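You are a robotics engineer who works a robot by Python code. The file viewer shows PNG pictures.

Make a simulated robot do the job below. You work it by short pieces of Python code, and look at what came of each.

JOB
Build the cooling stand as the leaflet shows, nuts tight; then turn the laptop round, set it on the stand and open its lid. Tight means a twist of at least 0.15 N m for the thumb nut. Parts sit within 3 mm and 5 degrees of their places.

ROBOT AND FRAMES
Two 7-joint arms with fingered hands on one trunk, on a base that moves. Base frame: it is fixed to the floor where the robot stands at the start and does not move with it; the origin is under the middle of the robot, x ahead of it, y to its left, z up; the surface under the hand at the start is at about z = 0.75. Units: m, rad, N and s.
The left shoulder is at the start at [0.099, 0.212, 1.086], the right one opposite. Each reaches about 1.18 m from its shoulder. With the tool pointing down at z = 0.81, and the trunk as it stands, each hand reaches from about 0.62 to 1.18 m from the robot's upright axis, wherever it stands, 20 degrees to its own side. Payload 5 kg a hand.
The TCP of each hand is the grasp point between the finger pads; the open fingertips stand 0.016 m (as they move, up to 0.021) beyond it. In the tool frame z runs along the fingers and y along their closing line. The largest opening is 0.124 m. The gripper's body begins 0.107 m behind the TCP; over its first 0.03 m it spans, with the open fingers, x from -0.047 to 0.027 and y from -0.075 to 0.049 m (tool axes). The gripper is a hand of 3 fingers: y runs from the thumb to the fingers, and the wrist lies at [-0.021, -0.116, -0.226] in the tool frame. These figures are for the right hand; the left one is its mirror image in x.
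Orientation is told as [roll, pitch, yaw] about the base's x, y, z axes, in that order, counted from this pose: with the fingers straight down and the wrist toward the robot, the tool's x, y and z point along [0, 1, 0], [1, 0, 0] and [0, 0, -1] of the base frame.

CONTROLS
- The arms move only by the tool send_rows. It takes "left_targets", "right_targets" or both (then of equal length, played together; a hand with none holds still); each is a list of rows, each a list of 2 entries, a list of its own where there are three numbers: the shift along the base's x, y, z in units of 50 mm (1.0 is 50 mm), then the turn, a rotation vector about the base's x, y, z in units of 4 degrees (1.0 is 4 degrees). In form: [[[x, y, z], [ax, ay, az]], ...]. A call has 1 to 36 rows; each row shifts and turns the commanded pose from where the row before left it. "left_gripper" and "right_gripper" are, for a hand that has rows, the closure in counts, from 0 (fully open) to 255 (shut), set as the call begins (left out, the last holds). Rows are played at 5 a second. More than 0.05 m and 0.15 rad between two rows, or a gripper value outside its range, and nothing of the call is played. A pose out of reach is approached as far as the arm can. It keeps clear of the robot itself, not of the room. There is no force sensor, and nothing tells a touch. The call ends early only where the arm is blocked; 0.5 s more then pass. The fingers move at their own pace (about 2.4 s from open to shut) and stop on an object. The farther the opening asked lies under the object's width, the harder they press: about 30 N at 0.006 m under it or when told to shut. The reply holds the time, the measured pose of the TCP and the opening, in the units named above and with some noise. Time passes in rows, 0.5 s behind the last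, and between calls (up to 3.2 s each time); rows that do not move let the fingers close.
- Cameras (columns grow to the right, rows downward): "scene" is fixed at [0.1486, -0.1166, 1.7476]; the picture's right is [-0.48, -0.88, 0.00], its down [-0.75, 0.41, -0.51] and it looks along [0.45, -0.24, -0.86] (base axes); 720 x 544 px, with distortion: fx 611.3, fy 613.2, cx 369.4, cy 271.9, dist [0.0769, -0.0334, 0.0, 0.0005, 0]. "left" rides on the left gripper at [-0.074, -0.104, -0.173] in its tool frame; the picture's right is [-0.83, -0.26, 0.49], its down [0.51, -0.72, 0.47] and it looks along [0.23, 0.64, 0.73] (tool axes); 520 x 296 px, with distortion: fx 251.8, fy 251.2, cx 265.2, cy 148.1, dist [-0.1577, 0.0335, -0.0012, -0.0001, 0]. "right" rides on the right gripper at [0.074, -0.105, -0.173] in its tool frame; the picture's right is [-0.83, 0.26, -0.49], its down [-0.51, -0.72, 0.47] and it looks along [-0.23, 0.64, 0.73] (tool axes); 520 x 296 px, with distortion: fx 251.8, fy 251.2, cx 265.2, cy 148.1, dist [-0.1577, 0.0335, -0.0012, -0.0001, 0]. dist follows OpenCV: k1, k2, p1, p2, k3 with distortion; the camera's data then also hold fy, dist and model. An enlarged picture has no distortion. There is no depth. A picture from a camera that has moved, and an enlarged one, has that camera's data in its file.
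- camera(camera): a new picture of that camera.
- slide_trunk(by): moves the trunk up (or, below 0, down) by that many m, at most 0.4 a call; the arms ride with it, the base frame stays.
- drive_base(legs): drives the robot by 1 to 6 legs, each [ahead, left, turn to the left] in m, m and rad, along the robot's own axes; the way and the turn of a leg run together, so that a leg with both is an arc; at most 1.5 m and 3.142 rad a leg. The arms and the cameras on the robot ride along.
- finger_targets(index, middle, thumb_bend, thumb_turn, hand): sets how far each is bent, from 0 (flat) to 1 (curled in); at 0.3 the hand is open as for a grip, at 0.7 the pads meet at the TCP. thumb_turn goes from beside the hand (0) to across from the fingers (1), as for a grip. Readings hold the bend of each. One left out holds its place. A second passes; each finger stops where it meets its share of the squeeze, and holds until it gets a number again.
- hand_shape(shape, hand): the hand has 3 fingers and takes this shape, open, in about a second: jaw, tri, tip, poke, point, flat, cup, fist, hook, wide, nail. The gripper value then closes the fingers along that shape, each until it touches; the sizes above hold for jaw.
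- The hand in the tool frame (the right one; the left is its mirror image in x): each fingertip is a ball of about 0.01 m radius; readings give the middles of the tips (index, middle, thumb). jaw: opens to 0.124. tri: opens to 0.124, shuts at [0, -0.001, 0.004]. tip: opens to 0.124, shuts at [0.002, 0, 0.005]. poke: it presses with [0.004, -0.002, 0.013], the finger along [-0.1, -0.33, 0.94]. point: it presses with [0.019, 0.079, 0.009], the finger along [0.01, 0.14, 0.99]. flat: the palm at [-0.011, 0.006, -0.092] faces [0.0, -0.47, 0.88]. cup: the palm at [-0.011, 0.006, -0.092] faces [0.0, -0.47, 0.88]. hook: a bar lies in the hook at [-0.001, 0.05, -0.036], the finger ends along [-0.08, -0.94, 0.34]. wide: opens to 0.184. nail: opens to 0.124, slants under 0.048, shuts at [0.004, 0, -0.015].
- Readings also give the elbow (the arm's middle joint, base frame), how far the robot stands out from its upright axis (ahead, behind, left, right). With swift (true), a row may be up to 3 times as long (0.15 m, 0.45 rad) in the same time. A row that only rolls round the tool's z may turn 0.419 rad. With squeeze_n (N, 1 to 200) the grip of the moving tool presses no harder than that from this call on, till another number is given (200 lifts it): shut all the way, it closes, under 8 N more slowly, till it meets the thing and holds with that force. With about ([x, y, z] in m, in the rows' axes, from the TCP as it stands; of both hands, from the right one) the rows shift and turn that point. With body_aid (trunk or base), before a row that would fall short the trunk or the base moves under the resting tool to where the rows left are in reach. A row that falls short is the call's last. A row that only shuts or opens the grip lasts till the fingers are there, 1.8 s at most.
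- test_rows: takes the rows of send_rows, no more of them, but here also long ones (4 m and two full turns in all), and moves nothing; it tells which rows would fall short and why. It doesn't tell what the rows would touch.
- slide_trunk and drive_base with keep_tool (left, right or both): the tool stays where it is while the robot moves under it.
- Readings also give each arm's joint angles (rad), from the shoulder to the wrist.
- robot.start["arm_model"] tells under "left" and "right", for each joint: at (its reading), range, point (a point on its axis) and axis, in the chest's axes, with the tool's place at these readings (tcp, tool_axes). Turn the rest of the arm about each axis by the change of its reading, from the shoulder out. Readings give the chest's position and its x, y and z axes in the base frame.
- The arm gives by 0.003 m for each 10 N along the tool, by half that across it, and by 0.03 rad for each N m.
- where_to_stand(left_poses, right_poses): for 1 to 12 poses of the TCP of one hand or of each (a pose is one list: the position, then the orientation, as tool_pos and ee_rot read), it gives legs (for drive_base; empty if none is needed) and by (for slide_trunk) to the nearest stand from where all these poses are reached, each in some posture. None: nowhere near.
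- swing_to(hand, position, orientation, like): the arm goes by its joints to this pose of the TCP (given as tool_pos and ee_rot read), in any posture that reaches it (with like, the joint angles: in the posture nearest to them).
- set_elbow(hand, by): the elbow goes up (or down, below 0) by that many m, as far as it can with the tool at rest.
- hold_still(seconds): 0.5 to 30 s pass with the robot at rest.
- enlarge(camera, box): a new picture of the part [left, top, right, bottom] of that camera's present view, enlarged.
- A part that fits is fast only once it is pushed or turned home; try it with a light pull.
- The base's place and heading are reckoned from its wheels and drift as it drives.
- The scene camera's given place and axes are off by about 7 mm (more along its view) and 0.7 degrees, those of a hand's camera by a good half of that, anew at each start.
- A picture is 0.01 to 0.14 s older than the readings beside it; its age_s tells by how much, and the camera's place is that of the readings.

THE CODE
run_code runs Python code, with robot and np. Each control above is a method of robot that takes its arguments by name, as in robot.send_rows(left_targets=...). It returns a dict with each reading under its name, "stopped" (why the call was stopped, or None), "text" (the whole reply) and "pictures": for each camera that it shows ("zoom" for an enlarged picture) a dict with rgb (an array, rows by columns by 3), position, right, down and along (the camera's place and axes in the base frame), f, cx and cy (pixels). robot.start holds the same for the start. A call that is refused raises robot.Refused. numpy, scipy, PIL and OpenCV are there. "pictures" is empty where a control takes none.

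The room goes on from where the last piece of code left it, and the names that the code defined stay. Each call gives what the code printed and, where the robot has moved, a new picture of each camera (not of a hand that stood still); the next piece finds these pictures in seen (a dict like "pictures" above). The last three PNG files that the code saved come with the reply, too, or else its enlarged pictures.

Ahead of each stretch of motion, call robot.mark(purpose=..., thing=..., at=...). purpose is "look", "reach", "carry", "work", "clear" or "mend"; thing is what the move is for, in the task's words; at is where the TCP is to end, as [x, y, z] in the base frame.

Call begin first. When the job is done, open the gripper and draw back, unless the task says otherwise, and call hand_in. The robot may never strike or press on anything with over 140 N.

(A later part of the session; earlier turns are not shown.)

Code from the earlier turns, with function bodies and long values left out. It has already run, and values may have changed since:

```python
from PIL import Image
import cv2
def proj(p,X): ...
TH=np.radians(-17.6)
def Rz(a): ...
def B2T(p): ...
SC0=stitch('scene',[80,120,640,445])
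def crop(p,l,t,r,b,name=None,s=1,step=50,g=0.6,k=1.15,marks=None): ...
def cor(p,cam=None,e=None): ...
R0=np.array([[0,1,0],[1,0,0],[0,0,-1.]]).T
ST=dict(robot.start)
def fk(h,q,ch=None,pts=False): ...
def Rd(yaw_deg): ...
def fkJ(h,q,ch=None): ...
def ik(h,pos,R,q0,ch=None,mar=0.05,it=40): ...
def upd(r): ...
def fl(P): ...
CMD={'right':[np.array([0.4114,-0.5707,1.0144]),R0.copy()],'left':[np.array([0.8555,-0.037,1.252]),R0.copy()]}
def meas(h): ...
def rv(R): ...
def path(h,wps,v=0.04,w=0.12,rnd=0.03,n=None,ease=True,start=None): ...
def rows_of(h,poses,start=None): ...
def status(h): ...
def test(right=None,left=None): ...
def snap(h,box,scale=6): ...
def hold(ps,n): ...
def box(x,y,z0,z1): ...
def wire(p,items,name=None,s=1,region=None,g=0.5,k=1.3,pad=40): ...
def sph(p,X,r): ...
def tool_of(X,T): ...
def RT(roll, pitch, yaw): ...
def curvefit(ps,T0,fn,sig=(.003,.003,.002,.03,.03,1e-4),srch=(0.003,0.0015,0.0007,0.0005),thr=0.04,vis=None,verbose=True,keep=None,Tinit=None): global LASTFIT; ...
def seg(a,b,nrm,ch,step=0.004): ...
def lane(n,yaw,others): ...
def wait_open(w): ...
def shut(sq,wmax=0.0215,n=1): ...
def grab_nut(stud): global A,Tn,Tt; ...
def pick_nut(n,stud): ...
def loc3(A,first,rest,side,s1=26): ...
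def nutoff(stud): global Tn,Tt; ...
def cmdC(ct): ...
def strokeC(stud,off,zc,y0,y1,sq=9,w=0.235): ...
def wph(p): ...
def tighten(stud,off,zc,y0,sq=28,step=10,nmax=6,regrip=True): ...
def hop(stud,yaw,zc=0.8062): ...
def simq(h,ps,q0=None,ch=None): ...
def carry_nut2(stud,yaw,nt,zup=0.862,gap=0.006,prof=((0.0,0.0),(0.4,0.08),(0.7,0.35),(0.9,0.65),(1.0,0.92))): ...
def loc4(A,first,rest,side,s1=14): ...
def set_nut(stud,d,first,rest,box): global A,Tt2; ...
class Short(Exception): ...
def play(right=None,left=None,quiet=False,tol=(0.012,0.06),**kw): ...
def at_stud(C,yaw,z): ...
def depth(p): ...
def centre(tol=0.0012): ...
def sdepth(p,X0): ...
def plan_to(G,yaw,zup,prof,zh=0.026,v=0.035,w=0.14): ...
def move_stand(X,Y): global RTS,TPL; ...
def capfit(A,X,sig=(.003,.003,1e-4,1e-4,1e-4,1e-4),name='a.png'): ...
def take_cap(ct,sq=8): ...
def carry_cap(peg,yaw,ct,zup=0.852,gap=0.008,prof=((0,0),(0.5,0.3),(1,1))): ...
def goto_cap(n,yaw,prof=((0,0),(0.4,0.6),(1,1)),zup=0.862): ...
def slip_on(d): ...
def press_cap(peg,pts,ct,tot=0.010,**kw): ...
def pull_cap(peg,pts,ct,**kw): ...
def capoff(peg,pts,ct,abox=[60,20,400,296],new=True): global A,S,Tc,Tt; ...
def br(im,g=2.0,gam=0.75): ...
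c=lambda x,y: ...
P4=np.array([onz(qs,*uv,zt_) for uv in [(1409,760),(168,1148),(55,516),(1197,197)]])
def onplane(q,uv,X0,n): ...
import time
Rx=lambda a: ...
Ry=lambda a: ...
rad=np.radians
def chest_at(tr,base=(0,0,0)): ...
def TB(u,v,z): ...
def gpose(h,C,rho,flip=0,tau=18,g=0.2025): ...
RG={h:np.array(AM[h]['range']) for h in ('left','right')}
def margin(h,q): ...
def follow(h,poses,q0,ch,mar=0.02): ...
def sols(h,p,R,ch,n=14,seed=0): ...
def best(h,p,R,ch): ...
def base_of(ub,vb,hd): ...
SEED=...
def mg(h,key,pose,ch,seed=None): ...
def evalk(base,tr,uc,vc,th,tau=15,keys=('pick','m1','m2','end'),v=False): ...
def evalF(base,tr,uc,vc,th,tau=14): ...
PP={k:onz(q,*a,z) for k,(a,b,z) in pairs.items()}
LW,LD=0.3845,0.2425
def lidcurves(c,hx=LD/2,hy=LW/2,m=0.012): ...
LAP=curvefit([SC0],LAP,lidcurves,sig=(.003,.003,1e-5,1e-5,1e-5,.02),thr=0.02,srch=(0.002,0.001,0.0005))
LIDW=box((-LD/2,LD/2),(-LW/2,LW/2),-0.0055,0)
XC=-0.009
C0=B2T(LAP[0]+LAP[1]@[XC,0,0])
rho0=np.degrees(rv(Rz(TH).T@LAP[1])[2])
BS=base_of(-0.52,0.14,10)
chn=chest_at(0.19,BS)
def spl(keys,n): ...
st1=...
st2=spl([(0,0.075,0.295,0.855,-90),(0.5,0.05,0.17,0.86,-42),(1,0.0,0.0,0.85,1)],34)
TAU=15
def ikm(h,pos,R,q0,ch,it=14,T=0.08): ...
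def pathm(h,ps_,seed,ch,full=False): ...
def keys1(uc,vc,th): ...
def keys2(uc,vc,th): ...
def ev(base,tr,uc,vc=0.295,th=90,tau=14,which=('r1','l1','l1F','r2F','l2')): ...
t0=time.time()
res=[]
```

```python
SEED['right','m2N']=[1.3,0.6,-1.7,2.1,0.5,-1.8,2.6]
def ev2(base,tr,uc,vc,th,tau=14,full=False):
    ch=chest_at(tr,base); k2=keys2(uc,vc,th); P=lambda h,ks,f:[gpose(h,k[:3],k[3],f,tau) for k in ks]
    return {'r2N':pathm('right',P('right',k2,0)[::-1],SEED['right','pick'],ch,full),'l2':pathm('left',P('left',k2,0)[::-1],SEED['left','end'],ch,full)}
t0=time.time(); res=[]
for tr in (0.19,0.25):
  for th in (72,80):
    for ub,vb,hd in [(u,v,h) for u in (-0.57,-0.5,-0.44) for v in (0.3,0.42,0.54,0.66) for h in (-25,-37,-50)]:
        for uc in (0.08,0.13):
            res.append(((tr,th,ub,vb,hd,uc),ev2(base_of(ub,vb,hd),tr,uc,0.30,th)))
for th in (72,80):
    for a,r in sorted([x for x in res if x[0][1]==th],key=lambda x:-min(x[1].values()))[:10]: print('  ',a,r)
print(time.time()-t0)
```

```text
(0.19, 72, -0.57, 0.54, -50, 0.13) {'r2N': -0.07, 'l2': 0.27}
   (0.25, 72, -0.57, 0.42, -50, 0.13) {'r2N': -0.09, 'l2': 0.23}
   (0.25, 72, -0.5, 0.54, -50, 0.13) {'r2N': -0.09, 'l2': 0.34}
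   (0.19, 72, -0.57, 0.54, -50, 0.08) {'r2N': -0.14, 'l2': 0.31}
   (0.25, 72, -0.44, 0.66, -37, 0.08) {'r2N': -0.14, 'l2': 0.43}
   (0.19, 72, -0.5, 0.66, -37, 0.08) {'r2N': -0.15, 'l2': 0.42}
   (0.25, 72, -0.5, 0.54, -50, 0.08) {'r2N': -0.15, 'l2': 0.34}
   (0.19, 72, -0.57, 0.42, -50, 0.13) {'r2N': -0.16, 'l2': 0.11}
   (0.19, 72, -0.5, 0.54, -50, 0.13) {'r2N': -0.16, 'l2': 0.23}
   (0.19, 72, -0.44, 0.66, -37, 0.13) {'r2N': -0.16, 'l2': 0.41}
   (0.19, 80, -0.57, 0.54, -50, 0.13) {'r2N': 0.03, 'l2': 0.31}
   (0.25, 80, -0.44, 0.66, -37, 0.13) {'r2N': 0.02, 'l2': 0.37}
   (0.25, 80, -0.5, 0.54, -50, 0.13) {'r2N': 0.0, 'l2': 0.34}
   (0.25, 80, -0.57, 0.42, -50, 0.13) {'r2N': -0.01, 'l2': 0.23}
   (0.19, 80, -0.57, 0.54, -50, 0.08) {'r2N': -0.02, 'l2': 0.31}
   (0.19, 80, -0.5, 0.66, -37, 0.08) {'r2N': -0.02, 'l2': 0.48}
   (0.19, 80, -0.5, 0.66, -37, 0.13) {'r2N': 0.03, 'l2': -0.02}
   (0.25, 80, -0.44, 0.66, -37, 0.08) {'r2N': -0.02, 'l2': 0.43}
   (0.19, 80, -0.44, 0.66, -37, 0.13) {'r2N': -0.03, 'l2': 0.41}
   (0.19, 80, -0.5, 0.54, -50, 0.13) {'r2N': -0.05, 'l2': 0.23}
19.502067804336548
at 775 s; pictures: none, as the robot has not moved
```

```python
def keys2(uc,vc,th): 
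    r=th-180; return [(uc,vc,0.7625,r),(uc,vc,0.86,r)]+[(uc*(1-f)+0.22*f*(1-f),vc*(1-f),0.86,r+(1-r)*f) for f in (0.15,0.3,0.45,0.6,0.75,0.88,1)]+[(0,0,0.837,1)]
def ev2F(base,tr,uc,vc,th,tau=14):
    ch=chest_at(tr,base); k2=keys2(uc,vc,th); P=lambda h,ks,f:[gpose(h,k[:3],k[3],f,tau) for k in ks]
    a=pathm('right',P('right',k2,1),SEED['right','m2'],ch,True); b=pathm('left',P('left',k2,0)[::-1],SEED['left','end'],ch,True); return a[:2],b[:2]
res=[]
for tr in (0.21,0.25):
    for ub,vb,hd in [(u,v,h) for u in (-0.60,-0.569,-0.53) for v in (0.113,0.17) for h in (0,-6,-12,-18)]:
        for uc in (0.08,0.11):
            res.append(((tr,ub,vb,hd,uc),ev2F(base_of(ub,vb,hd),tr,uc,0.29,74)))
for a,r in sorted(res,key=lambda x:-min(x[1][0][0],x[1][1][0]))[:16]: print('  ',a,r)
for tr in (0.21,0.25):
    for uc in (0.08,0.11):
        ch=chest_at(tr); P=lambda h:[gpose(h,k[:3],k[3],0,14) for k in keys1(uc,0.29,74)]
        print(tr,uc,pathm('right',P('right'),SEED['right','pick'],ch,True)[:2],pathm('left',P('left'),SEED['left','pick'],ch,True)[:2],pathm('left',P('left'),SEED['left','pick'],ch,True)[2][-1].round(2))
```

```text
(0.25, -0.53, 0.17, -12, 0.08) ((0.23, 7), (0.19, 4))
   (0.25, -0.53, 0.113, -12, 0.08) ((0.31, 7), (0.17, 4))
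   (0.21, -0.53, 0.17, -6, 0.08) ((0.26, 4), (0.16, 4))
   (0.21, -0.569, 0.17, -18, 0.08) ((0.19, 7), (0.15, 4))
   (0.25, -0.53, 0.17, -18, 0.08) ((0.2, 7), (0.15, 4))
   (0.25, -0.53, 0.17, -18, 0.11) ((0.2, 7), (0.15, 4))
   (0.21, -0.53, 0.113, -6, 0.08) ((0.32, 4), (0.14, 4))
   (0.25, -0.53, 0.113, -18, 0.08) ((0.28, 7), (0.14, 4))
   (0.25, -0.53, 0.113, -18, 0.11) ((0.28, 7), (0.14, 4))
   (0.21, -0.569, 0.113, -18, 0.08) ((0.27, 7), (0.13, 4))
   (0.21, -0.569, 0.113, -12, 0.08) ((0.3, 7), (0.12, 4))
   (0.21, -0.53, 0.17, -12, 0.08) ((0.26, 7), (0.11, 4))
   (0.21, -0.53, 0.17, -12, 0.11) ((0.27, 7), (0.11, 4))
   (0.21, -0.53, 0.113, -12, 0.08) ((0.35, 7), (0.09, 4))
   (0.21, -0.53, 0.113, -12, 0.11) ((0.35, 7), (0.09, 4))
   (0.21, -0.569, 0.17, -12, 0.08) ((0.22, 7), (0.07, 4))
0.21 0.08 (0.68, 4) (0.15, 6) [ 1.41  0.6  -1.9   2.17  0.42 -1.85  2.77]
0.21 0.11 (0.55, 4) (0.19, 6) [ 1.43  0.58 -1.88  2.11  0.45 -1.82  2.74]
0.25 0.08 (0.43, 4) (0.2, 6) [ 1.24  0.6  -1.84  2.08  0.33 -1.81  2.71]
0.25 0.11 (-0.41, 4) (0.23, 6) [ 1.28  0.57 -1.84  2.02  0.37 -1.77  2.69]
at 775 s; pictures: none, as the robot has not moved
```

```python
def fit2(pr,pl):
    n=max(len(pr),len(pl)); return hold(pr,n-len(pr)),hold(pl,n-len(pl))
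robot.mark(purpose='clear',thing='cap',at=fl(CMD['right'][0]+[0,0,0.05]))
wait_open(0.033)
upd(robot.hand_shape(shape='tip',hand='left')); print(ST['left_fingertips'],ST['left_grip_width'])
HR=gpose('right',(C0[0],C0[1],0.797),rho0,0,15,g=0.2025+0.006); HL=gpose('left',(C0[0],C0[1],0.797),rho0,0,15,g=0.2025+0.006)
print(B2T(HR[0]),B2T(HL[0]),B2T(CMD['left'][0]))
P0,Rn=CMD['right']
pr=path('right',[(P0+[0,0,0.05],Rn),(TB(0.13,0.105,0.895),Rd(88)),(TB(0.22,0.065,0.895),RT(6,0,50)),(HR[0]+[0,0,0.055],RT(14,0,14)),HR],v=0.03,w=0.12,rnd=0.015)
pl=path('left',[(HL[0]+[0,0,0.07]+Rz(TH)@[-0.005,0.004,0],HL[1]),HL],n=len(pr),rnd=0.03)
print(len(pr),test(pr,pl)[:300]); print([B2T(p)[2].round(3) for p,R in pr])
```

```text
[[-0.001, 0.0698, 0.0032], [0.0126, -0.0044, -0.0547], [0.0004, -0.0726, 0.0017]] 0.1157
[0.3445 0.027  0.7989] [0.2727 0.4472 0.7989] [0.2596 0.3392 1.252 ]
18 every row is in reach
left fingertips at the last pose, as now bent (base frame): [[0.971, 0.05, 0.798], [0.901, 0.089, 0.851], [0.829, 0.071, 0.799]]
right fingertips at the last pose, as now bent (base frame): [[0.867, -0.364, 0.813], [0.832, -0.387, 0.85], [0.812, -0.359, 0.815]]
[np.float64(0.824), np.float64(0.848), np.float64(0.872), np.float64(0.89), np.float64(0.895), np.float64(0.895), np.float64(0.895), np.float64(0.895), np.float64(0.895), np.float64(0.894), np.float64(0.887), np.float64(0.879), np.float64(0.872), np.float64(0.864), np.float64(0.856), np.float64(0.836), np.float64(0.812), np.float64(0.799)]
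at 778 s; pictures: scene, right, left
```

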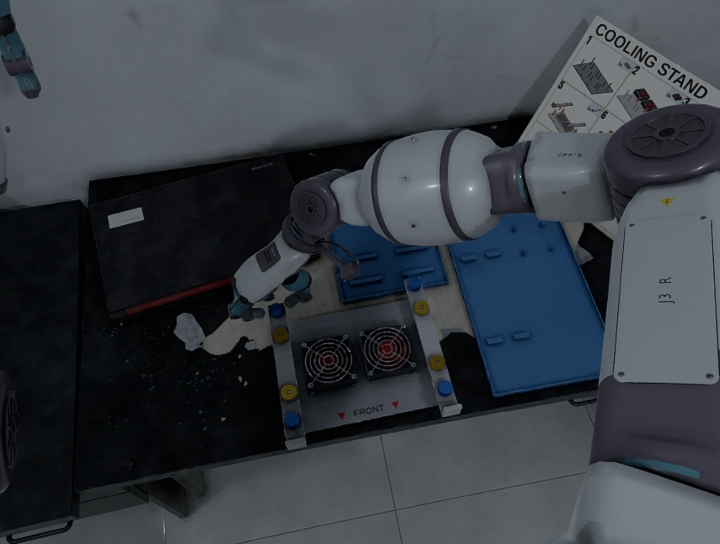

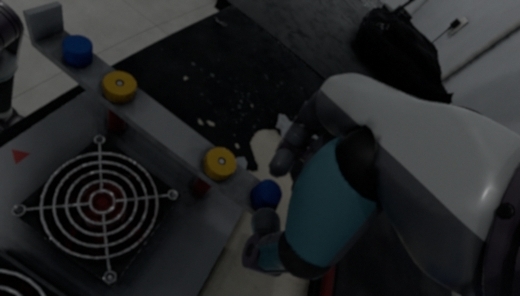

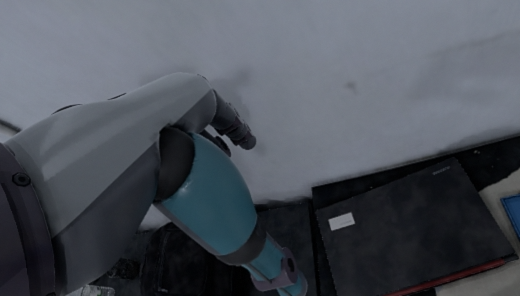

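```python
def gpose(h,C,rho,flip=0,tau=15,g=0.2025):
    s=1 if h=='right' else -1; G=Rz(TH+rad(rho)); R=G@Rx(s*rad(tau))@Rz(np.pi*flip)@R0
    return TB(*C)+G@[0,-s*g,0]-R@[s*0.0003,-0.0014,0.0025],R
HR=gpose('right',(C0[0],C0[1],0.797),rho0,0,15,g=0.2025+0.005); HL=gpose('left',(C0[0],C0[1],0.797),rho0,0,15,g=0.2025+0.005)
pr=path('right',[(P0+[0,0,0.05],Rn),(TB(0.13,0.105,0.895),Rd(88)),(TB(0.22,0.065,0.895),RT(6,0,50)),(HR[0]+[0,0,0.055],RT(14,0,14)),HR],v=0.03,w=0.12,rnd=0.015)
pl=path('left',[(HL[0]+[0,0,0.07]+Rz(TH)@[-0.005,0.004,0],HL[1]),HL],n=len(pr),rnd=0.03)
robot.mark(purpose='reach',thing='laptop',at=fl(HR[0]-[0,0,0.034]))
play(hold(pr,1),hold(pl,1),right_gripper=0,left_gripper=0,squeeze_n=200)
print(ST['right_fingertips'],ST['left_fingertips'],ST['right_bend'],ST['left_bend'])
```

```text
right t 782.1 T [0.3435 0.0292 0.8001] err mm [-1.6 -2.7  0.8] mrad [-1.   6.9 -7.1] w 0.11 q [1.672, 0.82, -2.066, 1.26, 1.145, -0.323, 1.108] chest [0.0159, 0.0012, 1.3461]
left t 782.1 T [0.2746 0.4421 0.8015] err mm [-0.3 -0.7  2.2] mrad [-0.1  5.1 -0.1] w 0.1157 q [1.037, 0.243, -0.651, 1.049, 0.646, -0.929, 0.335] chest [0.0159, 0.0012, 1.3461]
[[-0.0001, 0.0716, 0.0031], [-0.0128, -0.0032, -0.0568], [-0.0001, -0.071, 0.0017]] [[-0.0007, 0.0715, 0.0029], [0.0134, -0.0039, -0.0573], [-0.0006, -0.073, 0.002]] [0.31, 0.93, 0.34, 0.98] [0.31, 0.93, 0.3, 0.97]
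at 782 s; pictures: scene, right, left
```

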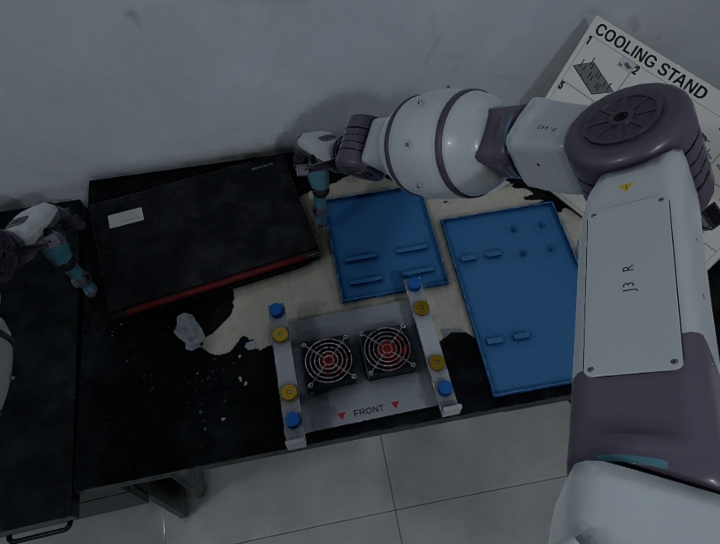

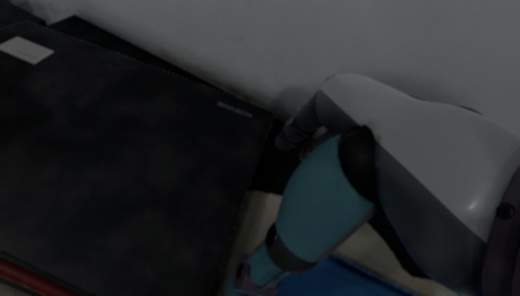

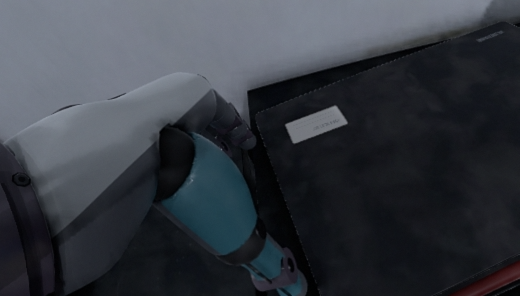

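```python
def tipsW(h): P,R=meas(h); return [P+R@np.array(ST[h+'_fingertips'][k]) for k in (0,2)]
def view_tips(pics,name,T=None,H=520,pad=60):
    ims=[]
    for p,h in pics:
        Ls=[sph(p,X,r) for X,r in zip(tipsW(h),(0.0098,0.0108))]; al=np.vstack([proj(cor(p),L) for L in Ls]); reg=np.round([*(al.min(0)-pad),*(al.max(0)+pad)]); s=min(H/(reg[3]-reg[1]),700/(reg[2]-reg[0]))
        it=[((np.zeros(3),np.eye(3)),Ls,(0,255,0))]+([(T,LIDW,(255,255,0))] if T else [])
        im=wire(p,it,None,s=s,region=reg); ims.append(np.pad(im,((0,H+2-im.shape[0]),(0,4),(0,0))))
    Image.fromarray(np.hstack(ims)).save(name)
SL=snap('scene',[20,190,140,320]); SR=snap('scene',[260,120,380,260])
AL=snap('left',[200,90,360,296]); AR=snap('right',[170,90,330,296])
view_tips([(SL,'left'),(SR,'right'),(AL,'left'),(AR,'right')],'a.png',LAP,H=800)
for h in ('left','right'): print(h,[(1000*tool_of(X,LAP)).round(1) for X in tipsW(h)])
def stage(keys,n,flips,g,tau=15):
    st=spl(keys,n); return [gpose('right',k[:3],k[3],flips[0],tau,g) for k in st],[gpose('left',k[:3],k[3],flips[1],tau,g) for k in st]
K1=[(0,C0[0],C0[1],0.783,rho0),(0.25,0.245,0.262,0.787,20),(0.5,0.187,0.29,0.787,38),(0.75,0.128,0.303,0.787,57),(1,0.075,0.305,0.783,74)]
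pr,pl=stage(K1,28,(0,0),0.193)
pre=[(0.7625,0.2075),(0.7625,0.193),(0.783,0.193)]
pr=[gpose('right',(C0[0],C0[1],z),rho0,0,15,g) for z,g in pre]+pr+[gpose('right',(0.075,0.305,0.76),74,0,15,0.193),gpose('right',(0.075,0.305,0.76),80,0,15,0.21)]
pl=[gpose('left',(C0[0],C0[1],z),rho0,0,15,g) for z,g in pre]+pl+[gpose('left',(0.075,0.305,0.76),74,0,15,0.193),gpose('left',(0.075,0.305,0.76),80,0,15,0.21)]
print(test(pr,pl))
for h,p_ in (('right',pr),('left',pl)):
    Q=simq(h,p_); print(h,'max q6 %.2f'%Q[:,5].max(),'steps',np.abs(np.diff(Q[:-1],axis=0)).max(0).round(2),Q[-2].round(2),Q[-1].round(2))
```

```text
left [array([ 63.5, 206.4,  22. ]), array([-81. , 206.7,  23.6])]
right [array([  61.9, -210.6,   20.1]), array([ -80.6, -210. ,   22.4])]
every row is in reach
left fingertips at the last pose, as now bent (base frame): [[0.517, 0.147, 0.761], [0.456, 0.094, 0.815], [0.449, 0.021, 0.762]]
right fingertips at the last pose, as now bent (base frame): [[0.887, -0.048, 0.759], [0.877, -0.127, 0.814], [0.82, -0.174, 0.761]]
right max q6 -0.20 steps [0.07 0.03 0.13 0.06 0.21 0.08 0.3 ] [ 1.41  0.43 -1.57  0.77  2.16 -0.87 -0.93] [ 1.42  0.24 -1.52  0.41  2.21 -1.06 -1.17]
left max q6 -0.86 steps [0.06 0.02 0.02 0.09 0.08 0.06 0.09] [ 0.2   0.22 -0.58  2.08 -0.51 -1.66  1.58] [ 0.16  0.17 -0.6   2.09 -0.6  -1.72  1.65]
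at 788 s; pictures: scene, a.png
```

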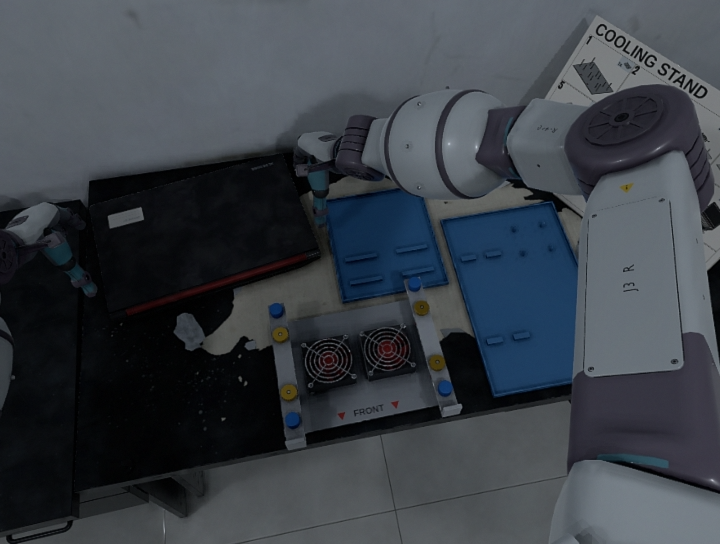

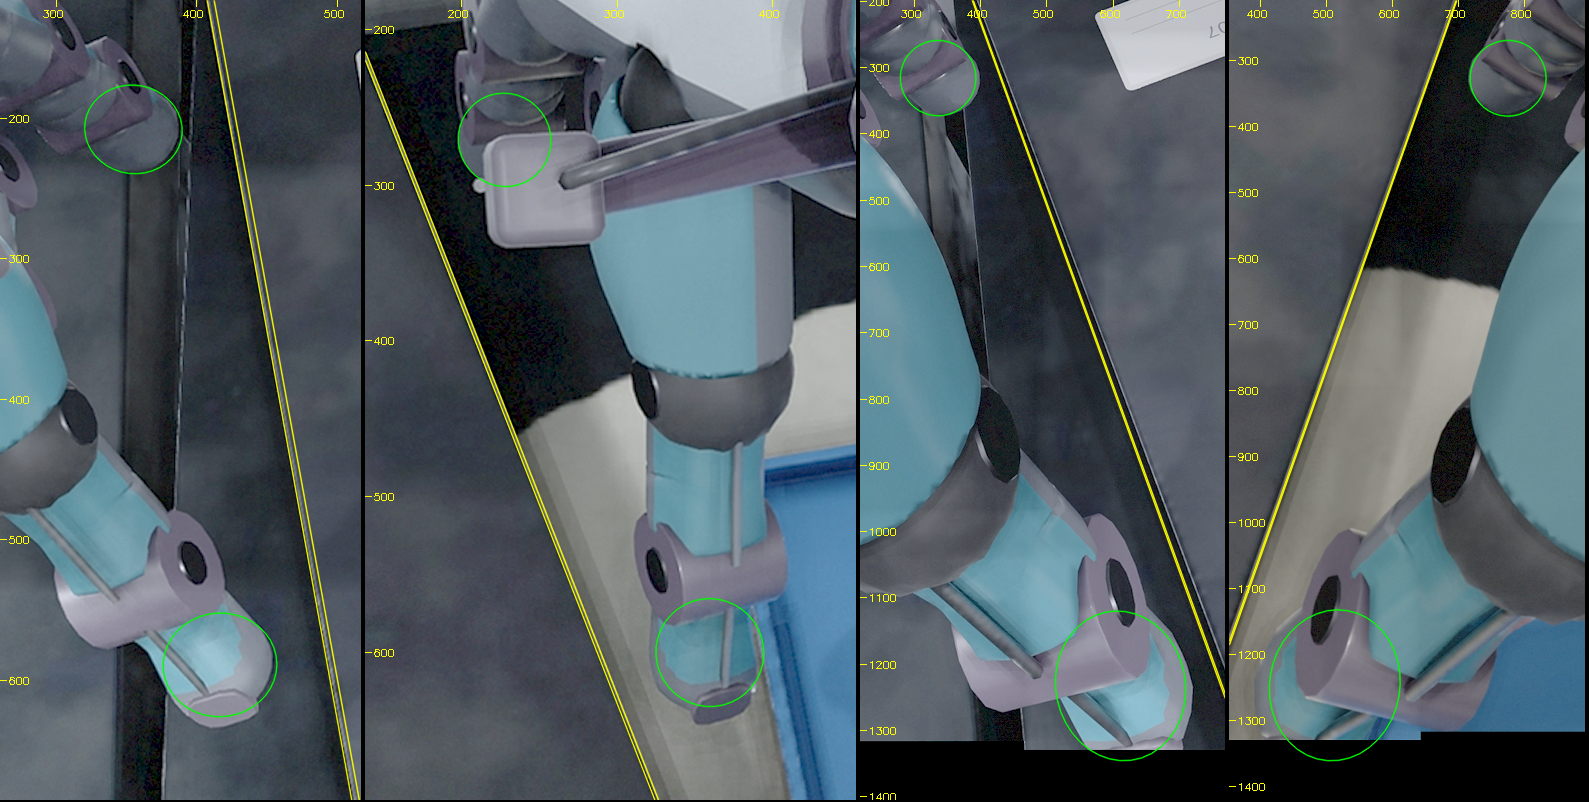

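```python
def swivel(h,q,steps,ch=None):
    q=np.array(q,float); p,R=fk(h,q,ch); out=[q.copy()]; nprev=None
    for k in range(abs(steps)):
        J=fkJ(h,q,ch)[2]; n=np.linalg.svd(J)[2][-1]
        if nprev is None:
            dz=fk(h,q+0.01*n,ch,True)[2][3][2]-fk(h,q,ch,True)[2][3][2]; n=n*np.sign(dz)*np.sign(steps)
        elif n@nprev<0: n=-n
        nprev=n; q=q+0.1*n
        for it in range(3):
            x,Rt,J,_=fkJ(h,q,ch); e=np.r_[p-x,0.3*rv(R@Rt.T)]; q=q+np.linalg.pinv(J)@e
        out.append(q.copy())
    return out
print(ST['right_elbow'],ST['left_elbow'])
for q in swivel('right',ST['right_joint angles'],-18)[::3]:
    Q=simq('right',pr[:-1],q); print('elbow z %.3f'%fk('right',q,None,True)[2][3][2],q.round(2),'max q6 %.2f'%Q[:,5].max(),'step %.2f'%np.abs(np.diff(Q,axis=0)).max(),'margin %.2f'%np.array([margin('right',x) for x in Q]).min())
Q=simq('left',pl[:-1]); print([fk('left',q,None,True)[2][3].round(2) for q in Q[::6]],[fk('left',q,None,True)[2][5].round(2) for q in Q[-1:]])
```

```text
[0.3775, -0.5399, 1.2625] [0.3815, 0.3018, 1.0227]
elbow z 1.267 [ 1.67  0.82 -2.07  1.26  1.14 -0.32  1.11] max q6 -0.20 step 0.30 margin 0.38
elbow z 1.234 [ 1.55  0.85 -1.84  1.26  1.13 -0.41  0.99] max q6 -0.33 step 0.23 margin 0.66
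elbow z 1.201 [ 1.41  0.87 -1.61  1.26  1.09 -0.5   0.9 ] max q6 -0.44 step 0.20 margin 0.73
elbow z 1.166 [ 1.28  0.86 -1.38  1.26  1.04 -0.58  0.81] max q6 -0.52 step 0.17 margin 0.73
elbow z 1.131 [ 1.14  0.83 -1.14  1.26  0.99 -0.67  0.72] max q6 -0.60 step 0.15 margin 0.73
elbow z 1.095 [ 1.02  0.78 -0.92  1.26  0.92 -0.75  0.62] max q6 -0.69 step 0.14 margin 0.73
elbow z 1.058 [ 0.92  0.71 -0.69  1.26  0.85 -0.84  0.52] max q6 -0.77 step 0.12 margin 0.73
[array([0.38, 0.3 , 1.02]), array([0.37, 0.31, 1.01]), array([0.29, 0.36, 0.96]), array([0.15, 0.37, 0.9 ]), array([0.06, 0.32, 0.87]), array([0.04, 0.3 , 0.87])] [array([0.38, 0.04, 0.97])]
at 788 s; pictures: none, as the robot has not moved
```

```python
upd(robot.set_elbow(hand='right',by=-0.12)); status('right'); print(ST['right_elbow'])
print([(1000*tool_of(X,LAP)).round(1) for X in tipsW('right')])
GR=gpose('right',(C0[0],C0[1],0.7655),rho0,0,15,g=0.2052); GL=gpose('left',(C0[0],C0[1],0.7655),rho0,0,15,g=0.2075)
print(np.round(rows_of('right',[GR]),2))
```

```text
right t 791.8 T [0.3438 0.0288 0.7999] err mm [-1.3 -3.   0.6] mrad [  1.7   9.4 -15.1] w 0.11 q [1.199, 0.848, -1.244, 1.262, 1.0, -0.63, 0.773] chest [0.0161, 0.0012, 1.3463]
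[0.3153, -0.5476, 1.1503]
[array([  62.2, -211.6,   19.7]), array([ -80.4, -209.8,   22.4])]
[[[ 0.01  0.05 -0.63]
  [-0.    0.    0.  ]]]
at 792 s; pictures: scene
```

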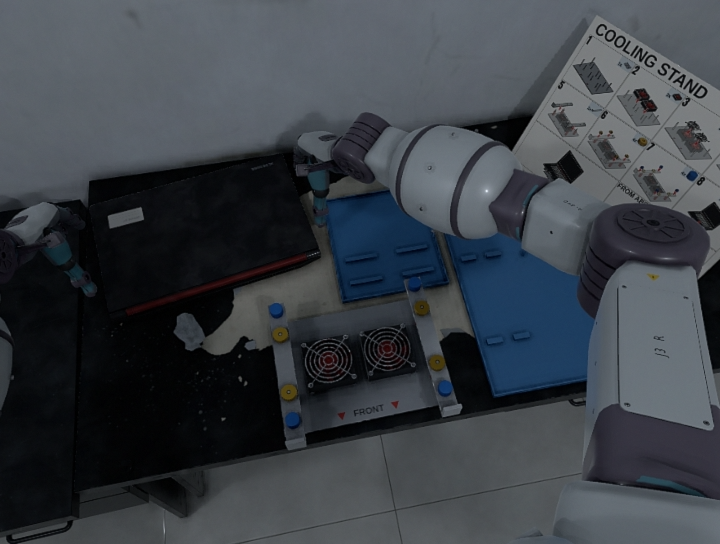

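```python
def tipz():
    for h in ('left','right'): print(h,'tips in lid frame',[(1000*tool_of(X,LAP)).round(1).tolist() for X in tipsW(h)],'z',[round(float(X[2]),4) for X in tipsW(h)],'x in tool',[ST[h+'_fingertips'][k][0] for k in (0,2)])
GR=gpose('right',(C0[0],C0[1],0.7635),rho0,0,15,g=0.2042); GL=gpose('left',(C0[0],C0[1],0.7625),rho0,0,15,g=0.2075)
GR=(GR[0],Rz(0.008)@GR[1])
pr=path('right',[GR],n=5); pl=path('left',[GL],n=5)
play(hold(pr,1),hold(pl,1)); tipz()
SL=snap('scene',[30,190,150,330]); SR=snap('scene',[260,130,380,270]); AL=snap('left',[200,90,360,296]); AR=snap('right',[170,90,330,296])
view_tips([(SL,'left'),(SR,'right'),(AL,'left'),(AR,'right')],'a.png',LAP,H=800)
```

```text
right t 795.4 T [0.3439 0.0339 0.7659] err mm [-0.6 -1.2  0.1] mrad [ -0.3   9.1 -14.1] w 0.11 q [1.169, 0.812, -1.246, 1.199, 1.005, -0.583, 0.738] chest [0.0161, 0.0011, 1.3462]
left t 795.4 T [0.274  0.4423 0.7666] err mm [-0.9 -0.4  1.8] mrad [-0.1  5.1 -0.1] w 0.1157 q [1.026, 0.222, -0.653, 0.977, 0.651, -0.866, 0.298] chest [0.0161, 0.0011, 1.3462]
left tips in lid frame [[63.0, 206.7, -12.9], [-81.0, 208.3, -11.7]] z [0.7636, 0.7648] x in tool [-0.0007, 0.0007]
right tips in lid frame [[63.2, -205.9, -14.3], [-79.4, -205.4, -11.6]] z [0.7622, 0.7649] x in tool [-0.0001, -0.0001]
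at 797 s; pictures: scene, right, left, a.png
```

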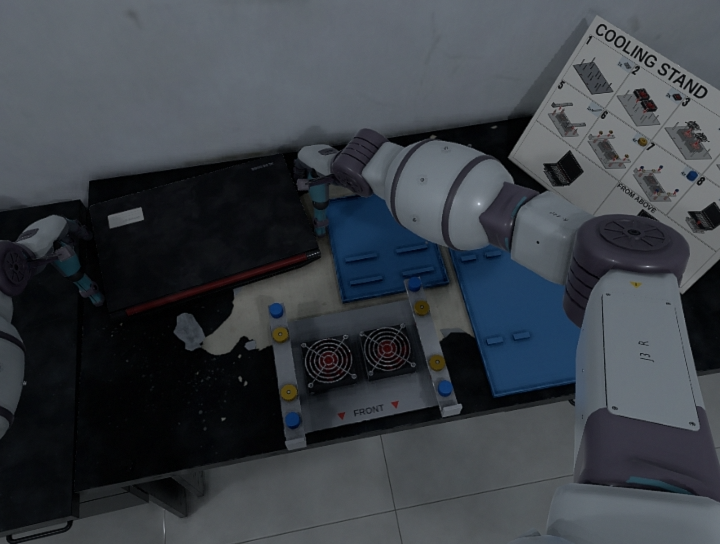

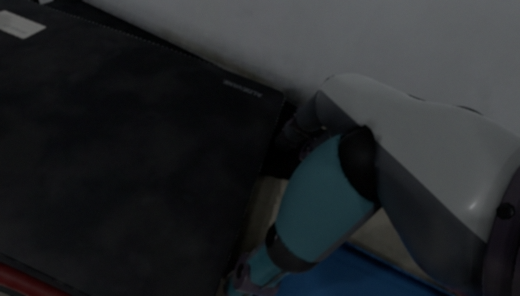

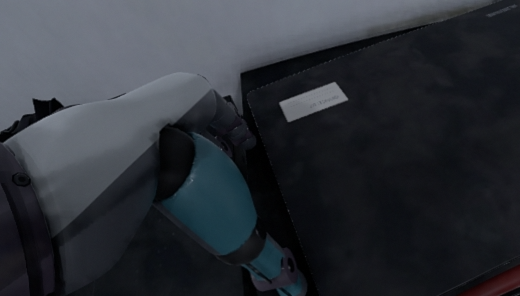

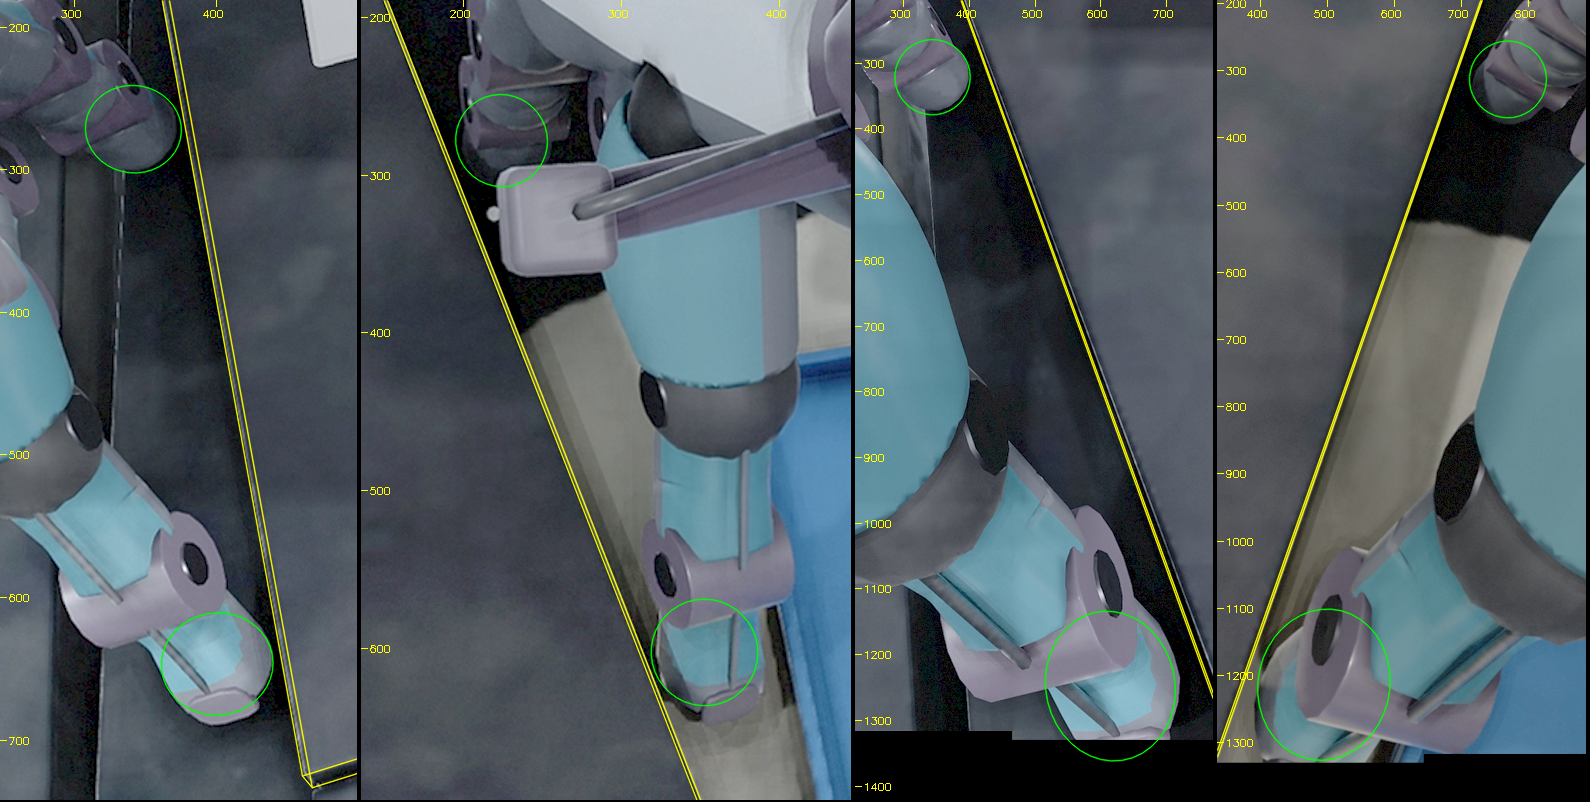

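```python
def gmove(h,d,G=None): 
    G=LAP[1] if G is None else G; return (CMD[h][0]+G@np.array(d,float),CMD[h][1])
def gstat(G=None):
    G=LAP[1] if G is None else G
    for h in ('left','right'):
        p,R=meas(h); print(h,'err mm',(1000*G.T@(p-CMD[h][0])).round(1),'mrad',(1000*G.T@rv(R@CMD[h][1].T)).round(1),'tips',[ST[h+'_fingertips'][k] for k in (0,2)])
    print('t',ST['time_s'],'tip spans',[round(float(abs((a-b)@G[:,1])),4) for a,b in zip(tipsW('left'),tipsW('right'))])
robot.mark(purpose='reach',thing='laptop',at=fl(gmove('right',[0,0.003,-0.002])[0]))
Rr=LAP[1]@Ry(-0.006)@LAP[1].T@CMD['right'][1]
pr=[(gmove('right',d)[0],Rr) for d in ([0,0.001,-0.0008],[0,0.0025,-0.0015],[0,0.0045,-0.0015],[0,0.0065,-0.0015],[0,0.008,-0.0015])]
pl=[gmove('left',d) for d in ([0,-0.002,-0.0012],[0,-0.0045,-0.0022],[0,-0.0065,-0.0022],[0,-0.0085,-0.0022],[0,-0.010,-0.0022])]
play(hold(pr,1),hold(pl,1),quiet=True); gstat(); tipz()
```

```text
left err mm [-1.8  1.5  2. ] mrad [5.8 3.  0.9] tips [[0.0014, 0.0715, 0.0038], [0.0011, -0.0728, 0.0023]]
right err mm [-1.2 -3.4 -0.1] mrad [ -3.8   6.  -11.1] tips [[-0.0001, 0.0716, 0.0031], [-0.0011, -0.0719, 0.0022]]
t 799.1 tip spans [0.4005, 0.4012]
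left tips in lid frame [[62.1, 200.4, -16.1], [-82.2, 200.4, -14.2]] z [0.7604, 0.7623] x in tool [0.0014, 0.0011]
right tips in lid frame [[62.8, -200.0, -15.3], [-80.7, -200.8, -14.7]] z [0.7612, 0.7618] x in tool [-0.0001, -0.0011]
at 799 s; pictures: scene, right, left
```

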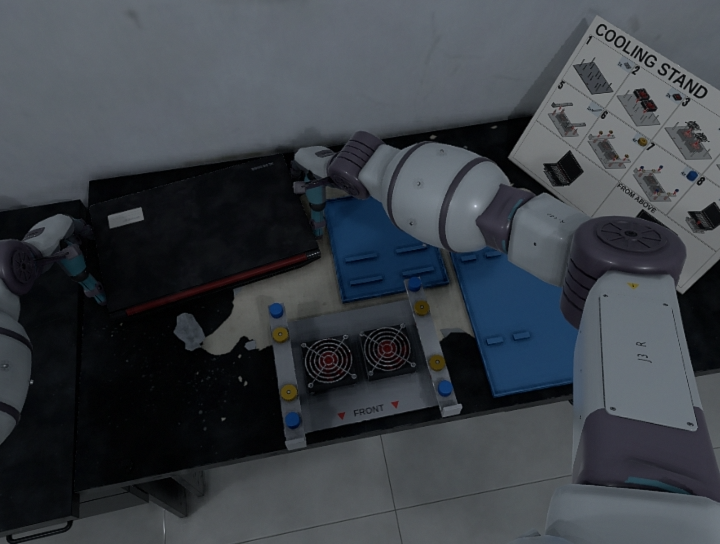

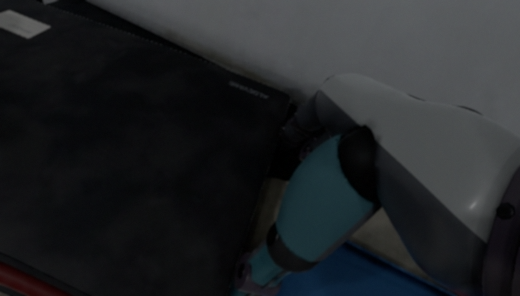

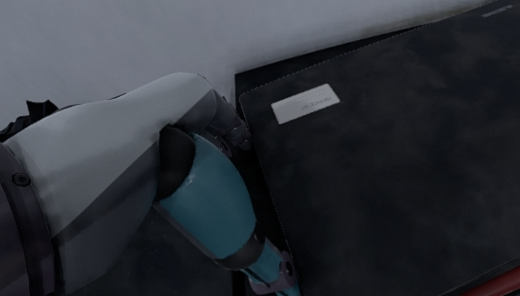

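```python
pr=[gmove('right',[0,y,0]) for y in (0.0015,0.0035,0.005,0.005)]; pl=[gmove('left',[0,-y,0]) for y in (0.0015,0.0035,0.005,0.005)]
play(pr,pl,quiet=True); gstat(); tipz()
SL=snap('scene',[30,190,150,330]); SR=snap('scene',[260,130,380,270]); AL=snap('left',[200,90,360,296]); AR=snap('right',[170,90,330,296])
view_tips([(SL,'left'),(SR,'right'),(AL,'left'),(AR,'right')],'a.png',LAP,H=800)
crop(cor(SL),330,520,520,760,'b.png',s=4,step=0,g=0.45,k=1.4)
```

```text
left err mm [-2.3  6.4  2.2] mrad [4.8 5.  2.9] tips [[0.0003, 0.0608, 0.0049], [0.0005, -0.0689, 0.0024]]
right err mm [-2.6 -7.6  0.2] mrad [ -6.8   8.  -15.1] tips [[0.0006, 0.0599, 0.0061], [-0.0026, -0.0685, 0.0022]]
t 802.4 tip spans [0.3971, 0.4007]
left tips in lid frame [[50.9, 199.1, -16.8], [-78.8, 199.6, -13.8]] z [0.7597, 0.7627] x in tool [0.0003, 0.0005]
right tips in lid frame [[49.7, -198.0, -17.9], [-78.7, -201.2, -14.6]] z [0.7586, 0.7619] x in tool [0.0006, -0.0026]
at 805 s; pictures: scene, right, left, a.png, b.png
```

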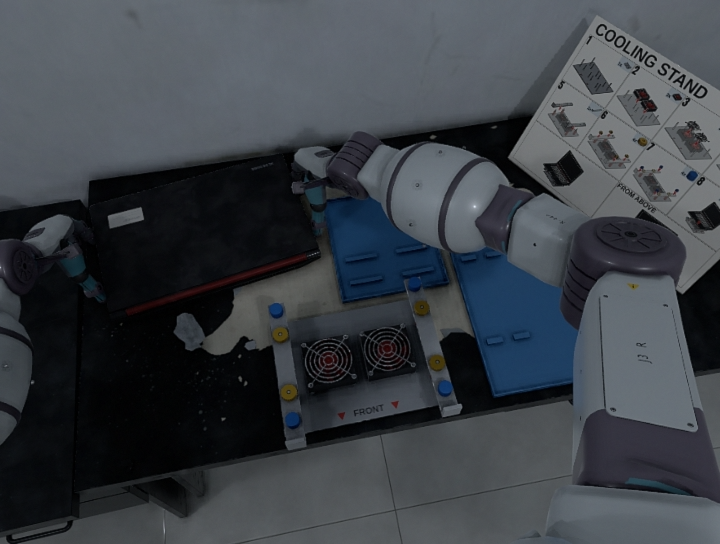

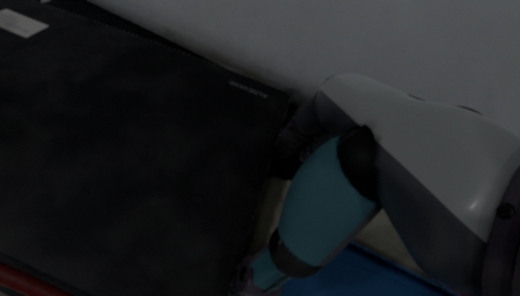

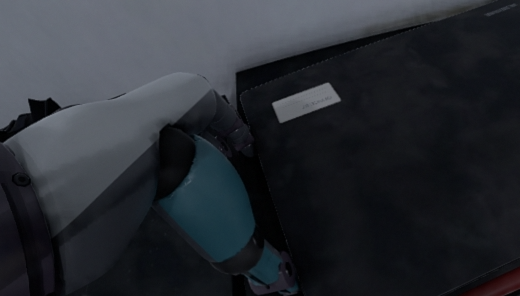

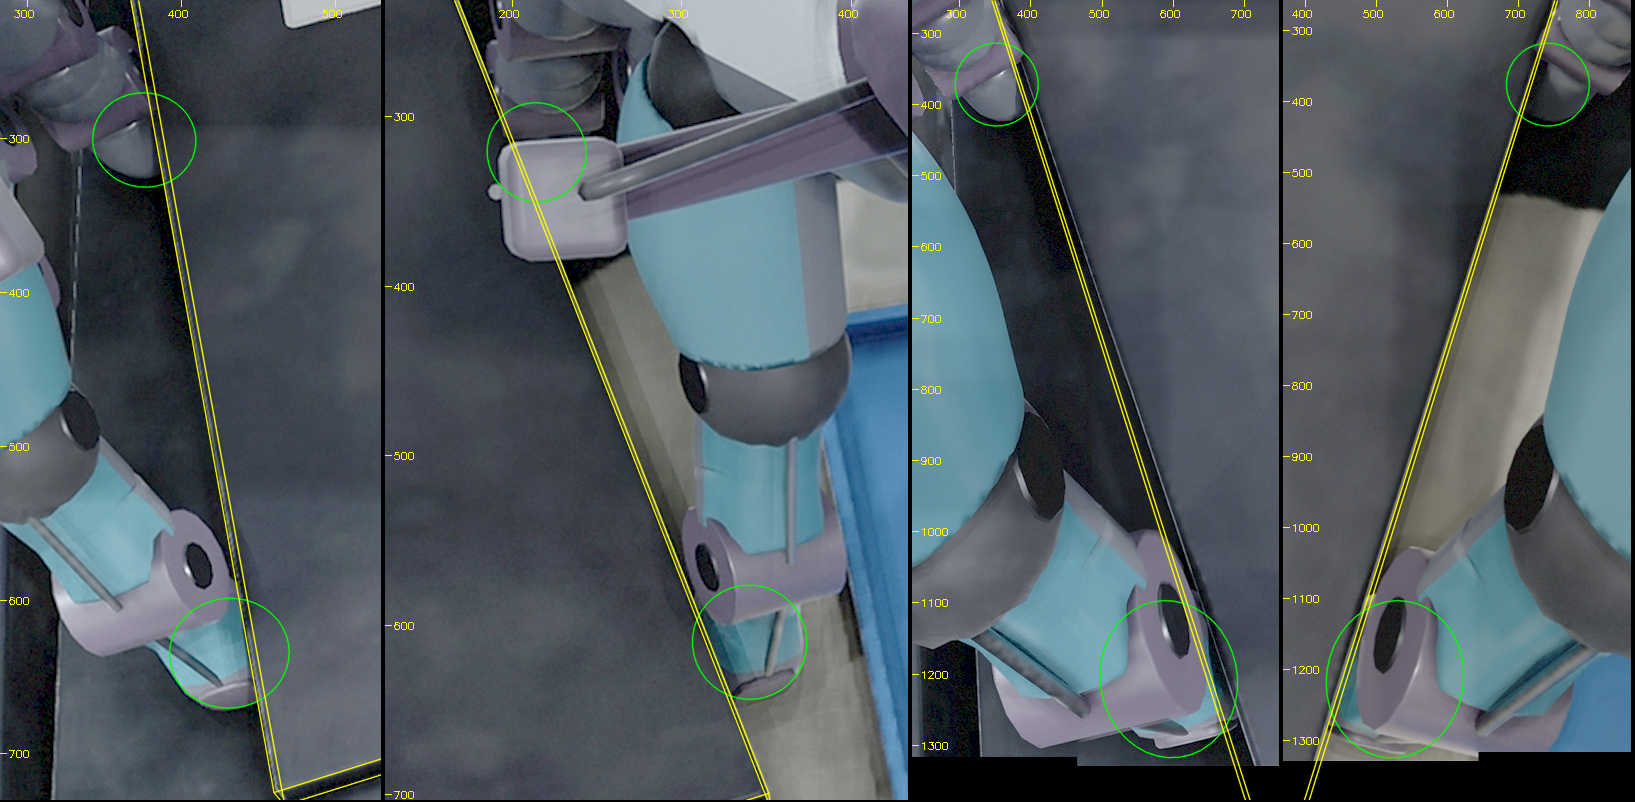

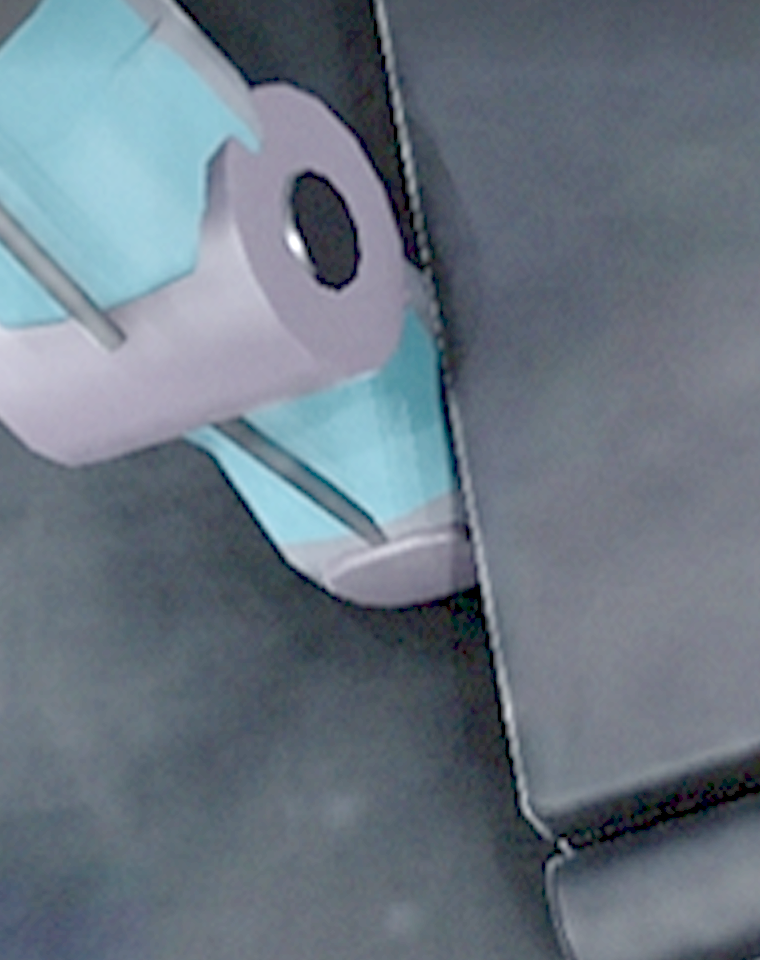

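```python
def fstat(): print('t',ST['time_s'],[(h,ST[h+'_bend'],ST[h+'_grip_width'],[ST[h+'_fingertips'][k] for k in (0,2)]) for h in ('left','right')])
fstat(); r=upd(robot.camera(camera='scene')); fstat()
upd(robot.hold_still(seconds=1.0)); fstat(); gstat()
S=snap('scene',[70,140,340,330],scale=4); T=curvefit([S],LAP,lidcurves,sig=(.003,.003,1e-5,1e-5,1e-5,.02),thr=0.02,srch=(0.003,0.002,0.001,0.0005)); print((1000*tool_of(T[0],LAP)).round(1))
```

```text
t 802.4 [('left', [0.36, 0.93, 0.37, 0.99], 0.1055, [[0.0003, 0.0608, 0.0049], [0.0005, -0.0689, 0.0024]]), ('right', [0.36, 0.93, 0.38, 1.0], 0.104, [[0.0006, 0.0599, 0.0061], [-0.0026, -0.0685, 0.0022]])]
t 802.4 [('left', [0.36, 0.93, 0.37, 0.99], 0.1055, [[0.0003, 0.0608, 0.0049], [0.0005, -0.0689, 0.0024]]), ('right', [0.36, 0.93, 0.38, 1.0], 0.104, [[0.0006, 0.0599, 0.0061], [-0.0026, -0.0685, 0.0022]])]
t 807.6 [('left', [0.31, 0.93, 0.38, 0.99], 0.1034, [[0.0004, 0.0715, 0.0013], [0.002, -0.0685, 0.0012]]), ('right', [0.36, 0.93, 0.38, 1.0], 0.1017, [[0.0005, 0.0605, 0.0047], [-0.0026, -0.0685, 0.0022]])]
left err mm [0.9 7.  1.1] mrad [8.8 4.  7.9] tips [[0.0004, 0.0715, 0.0013], [0.002, -0.0685, 0.0012]]
right err mm [-2.5 -6.8  1.3] mrad [ -5.7   9.  -19.1] tips [[0.0005, 0.0605, 0.0047], [-0.0026, -0.0685, 0.0022]]
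t 807.6 tip spans [0.399, 0.4017]
fit T [0.3178 0.239  0.7765] rot deg [ 0.   -0.    9.67] n [267] med res px 0.72
[0.4 0.3 0. ]
at 808 s; pictures: scene, 3675_zoom.png, 3676_zoom.png, 3677_zoom.png
```

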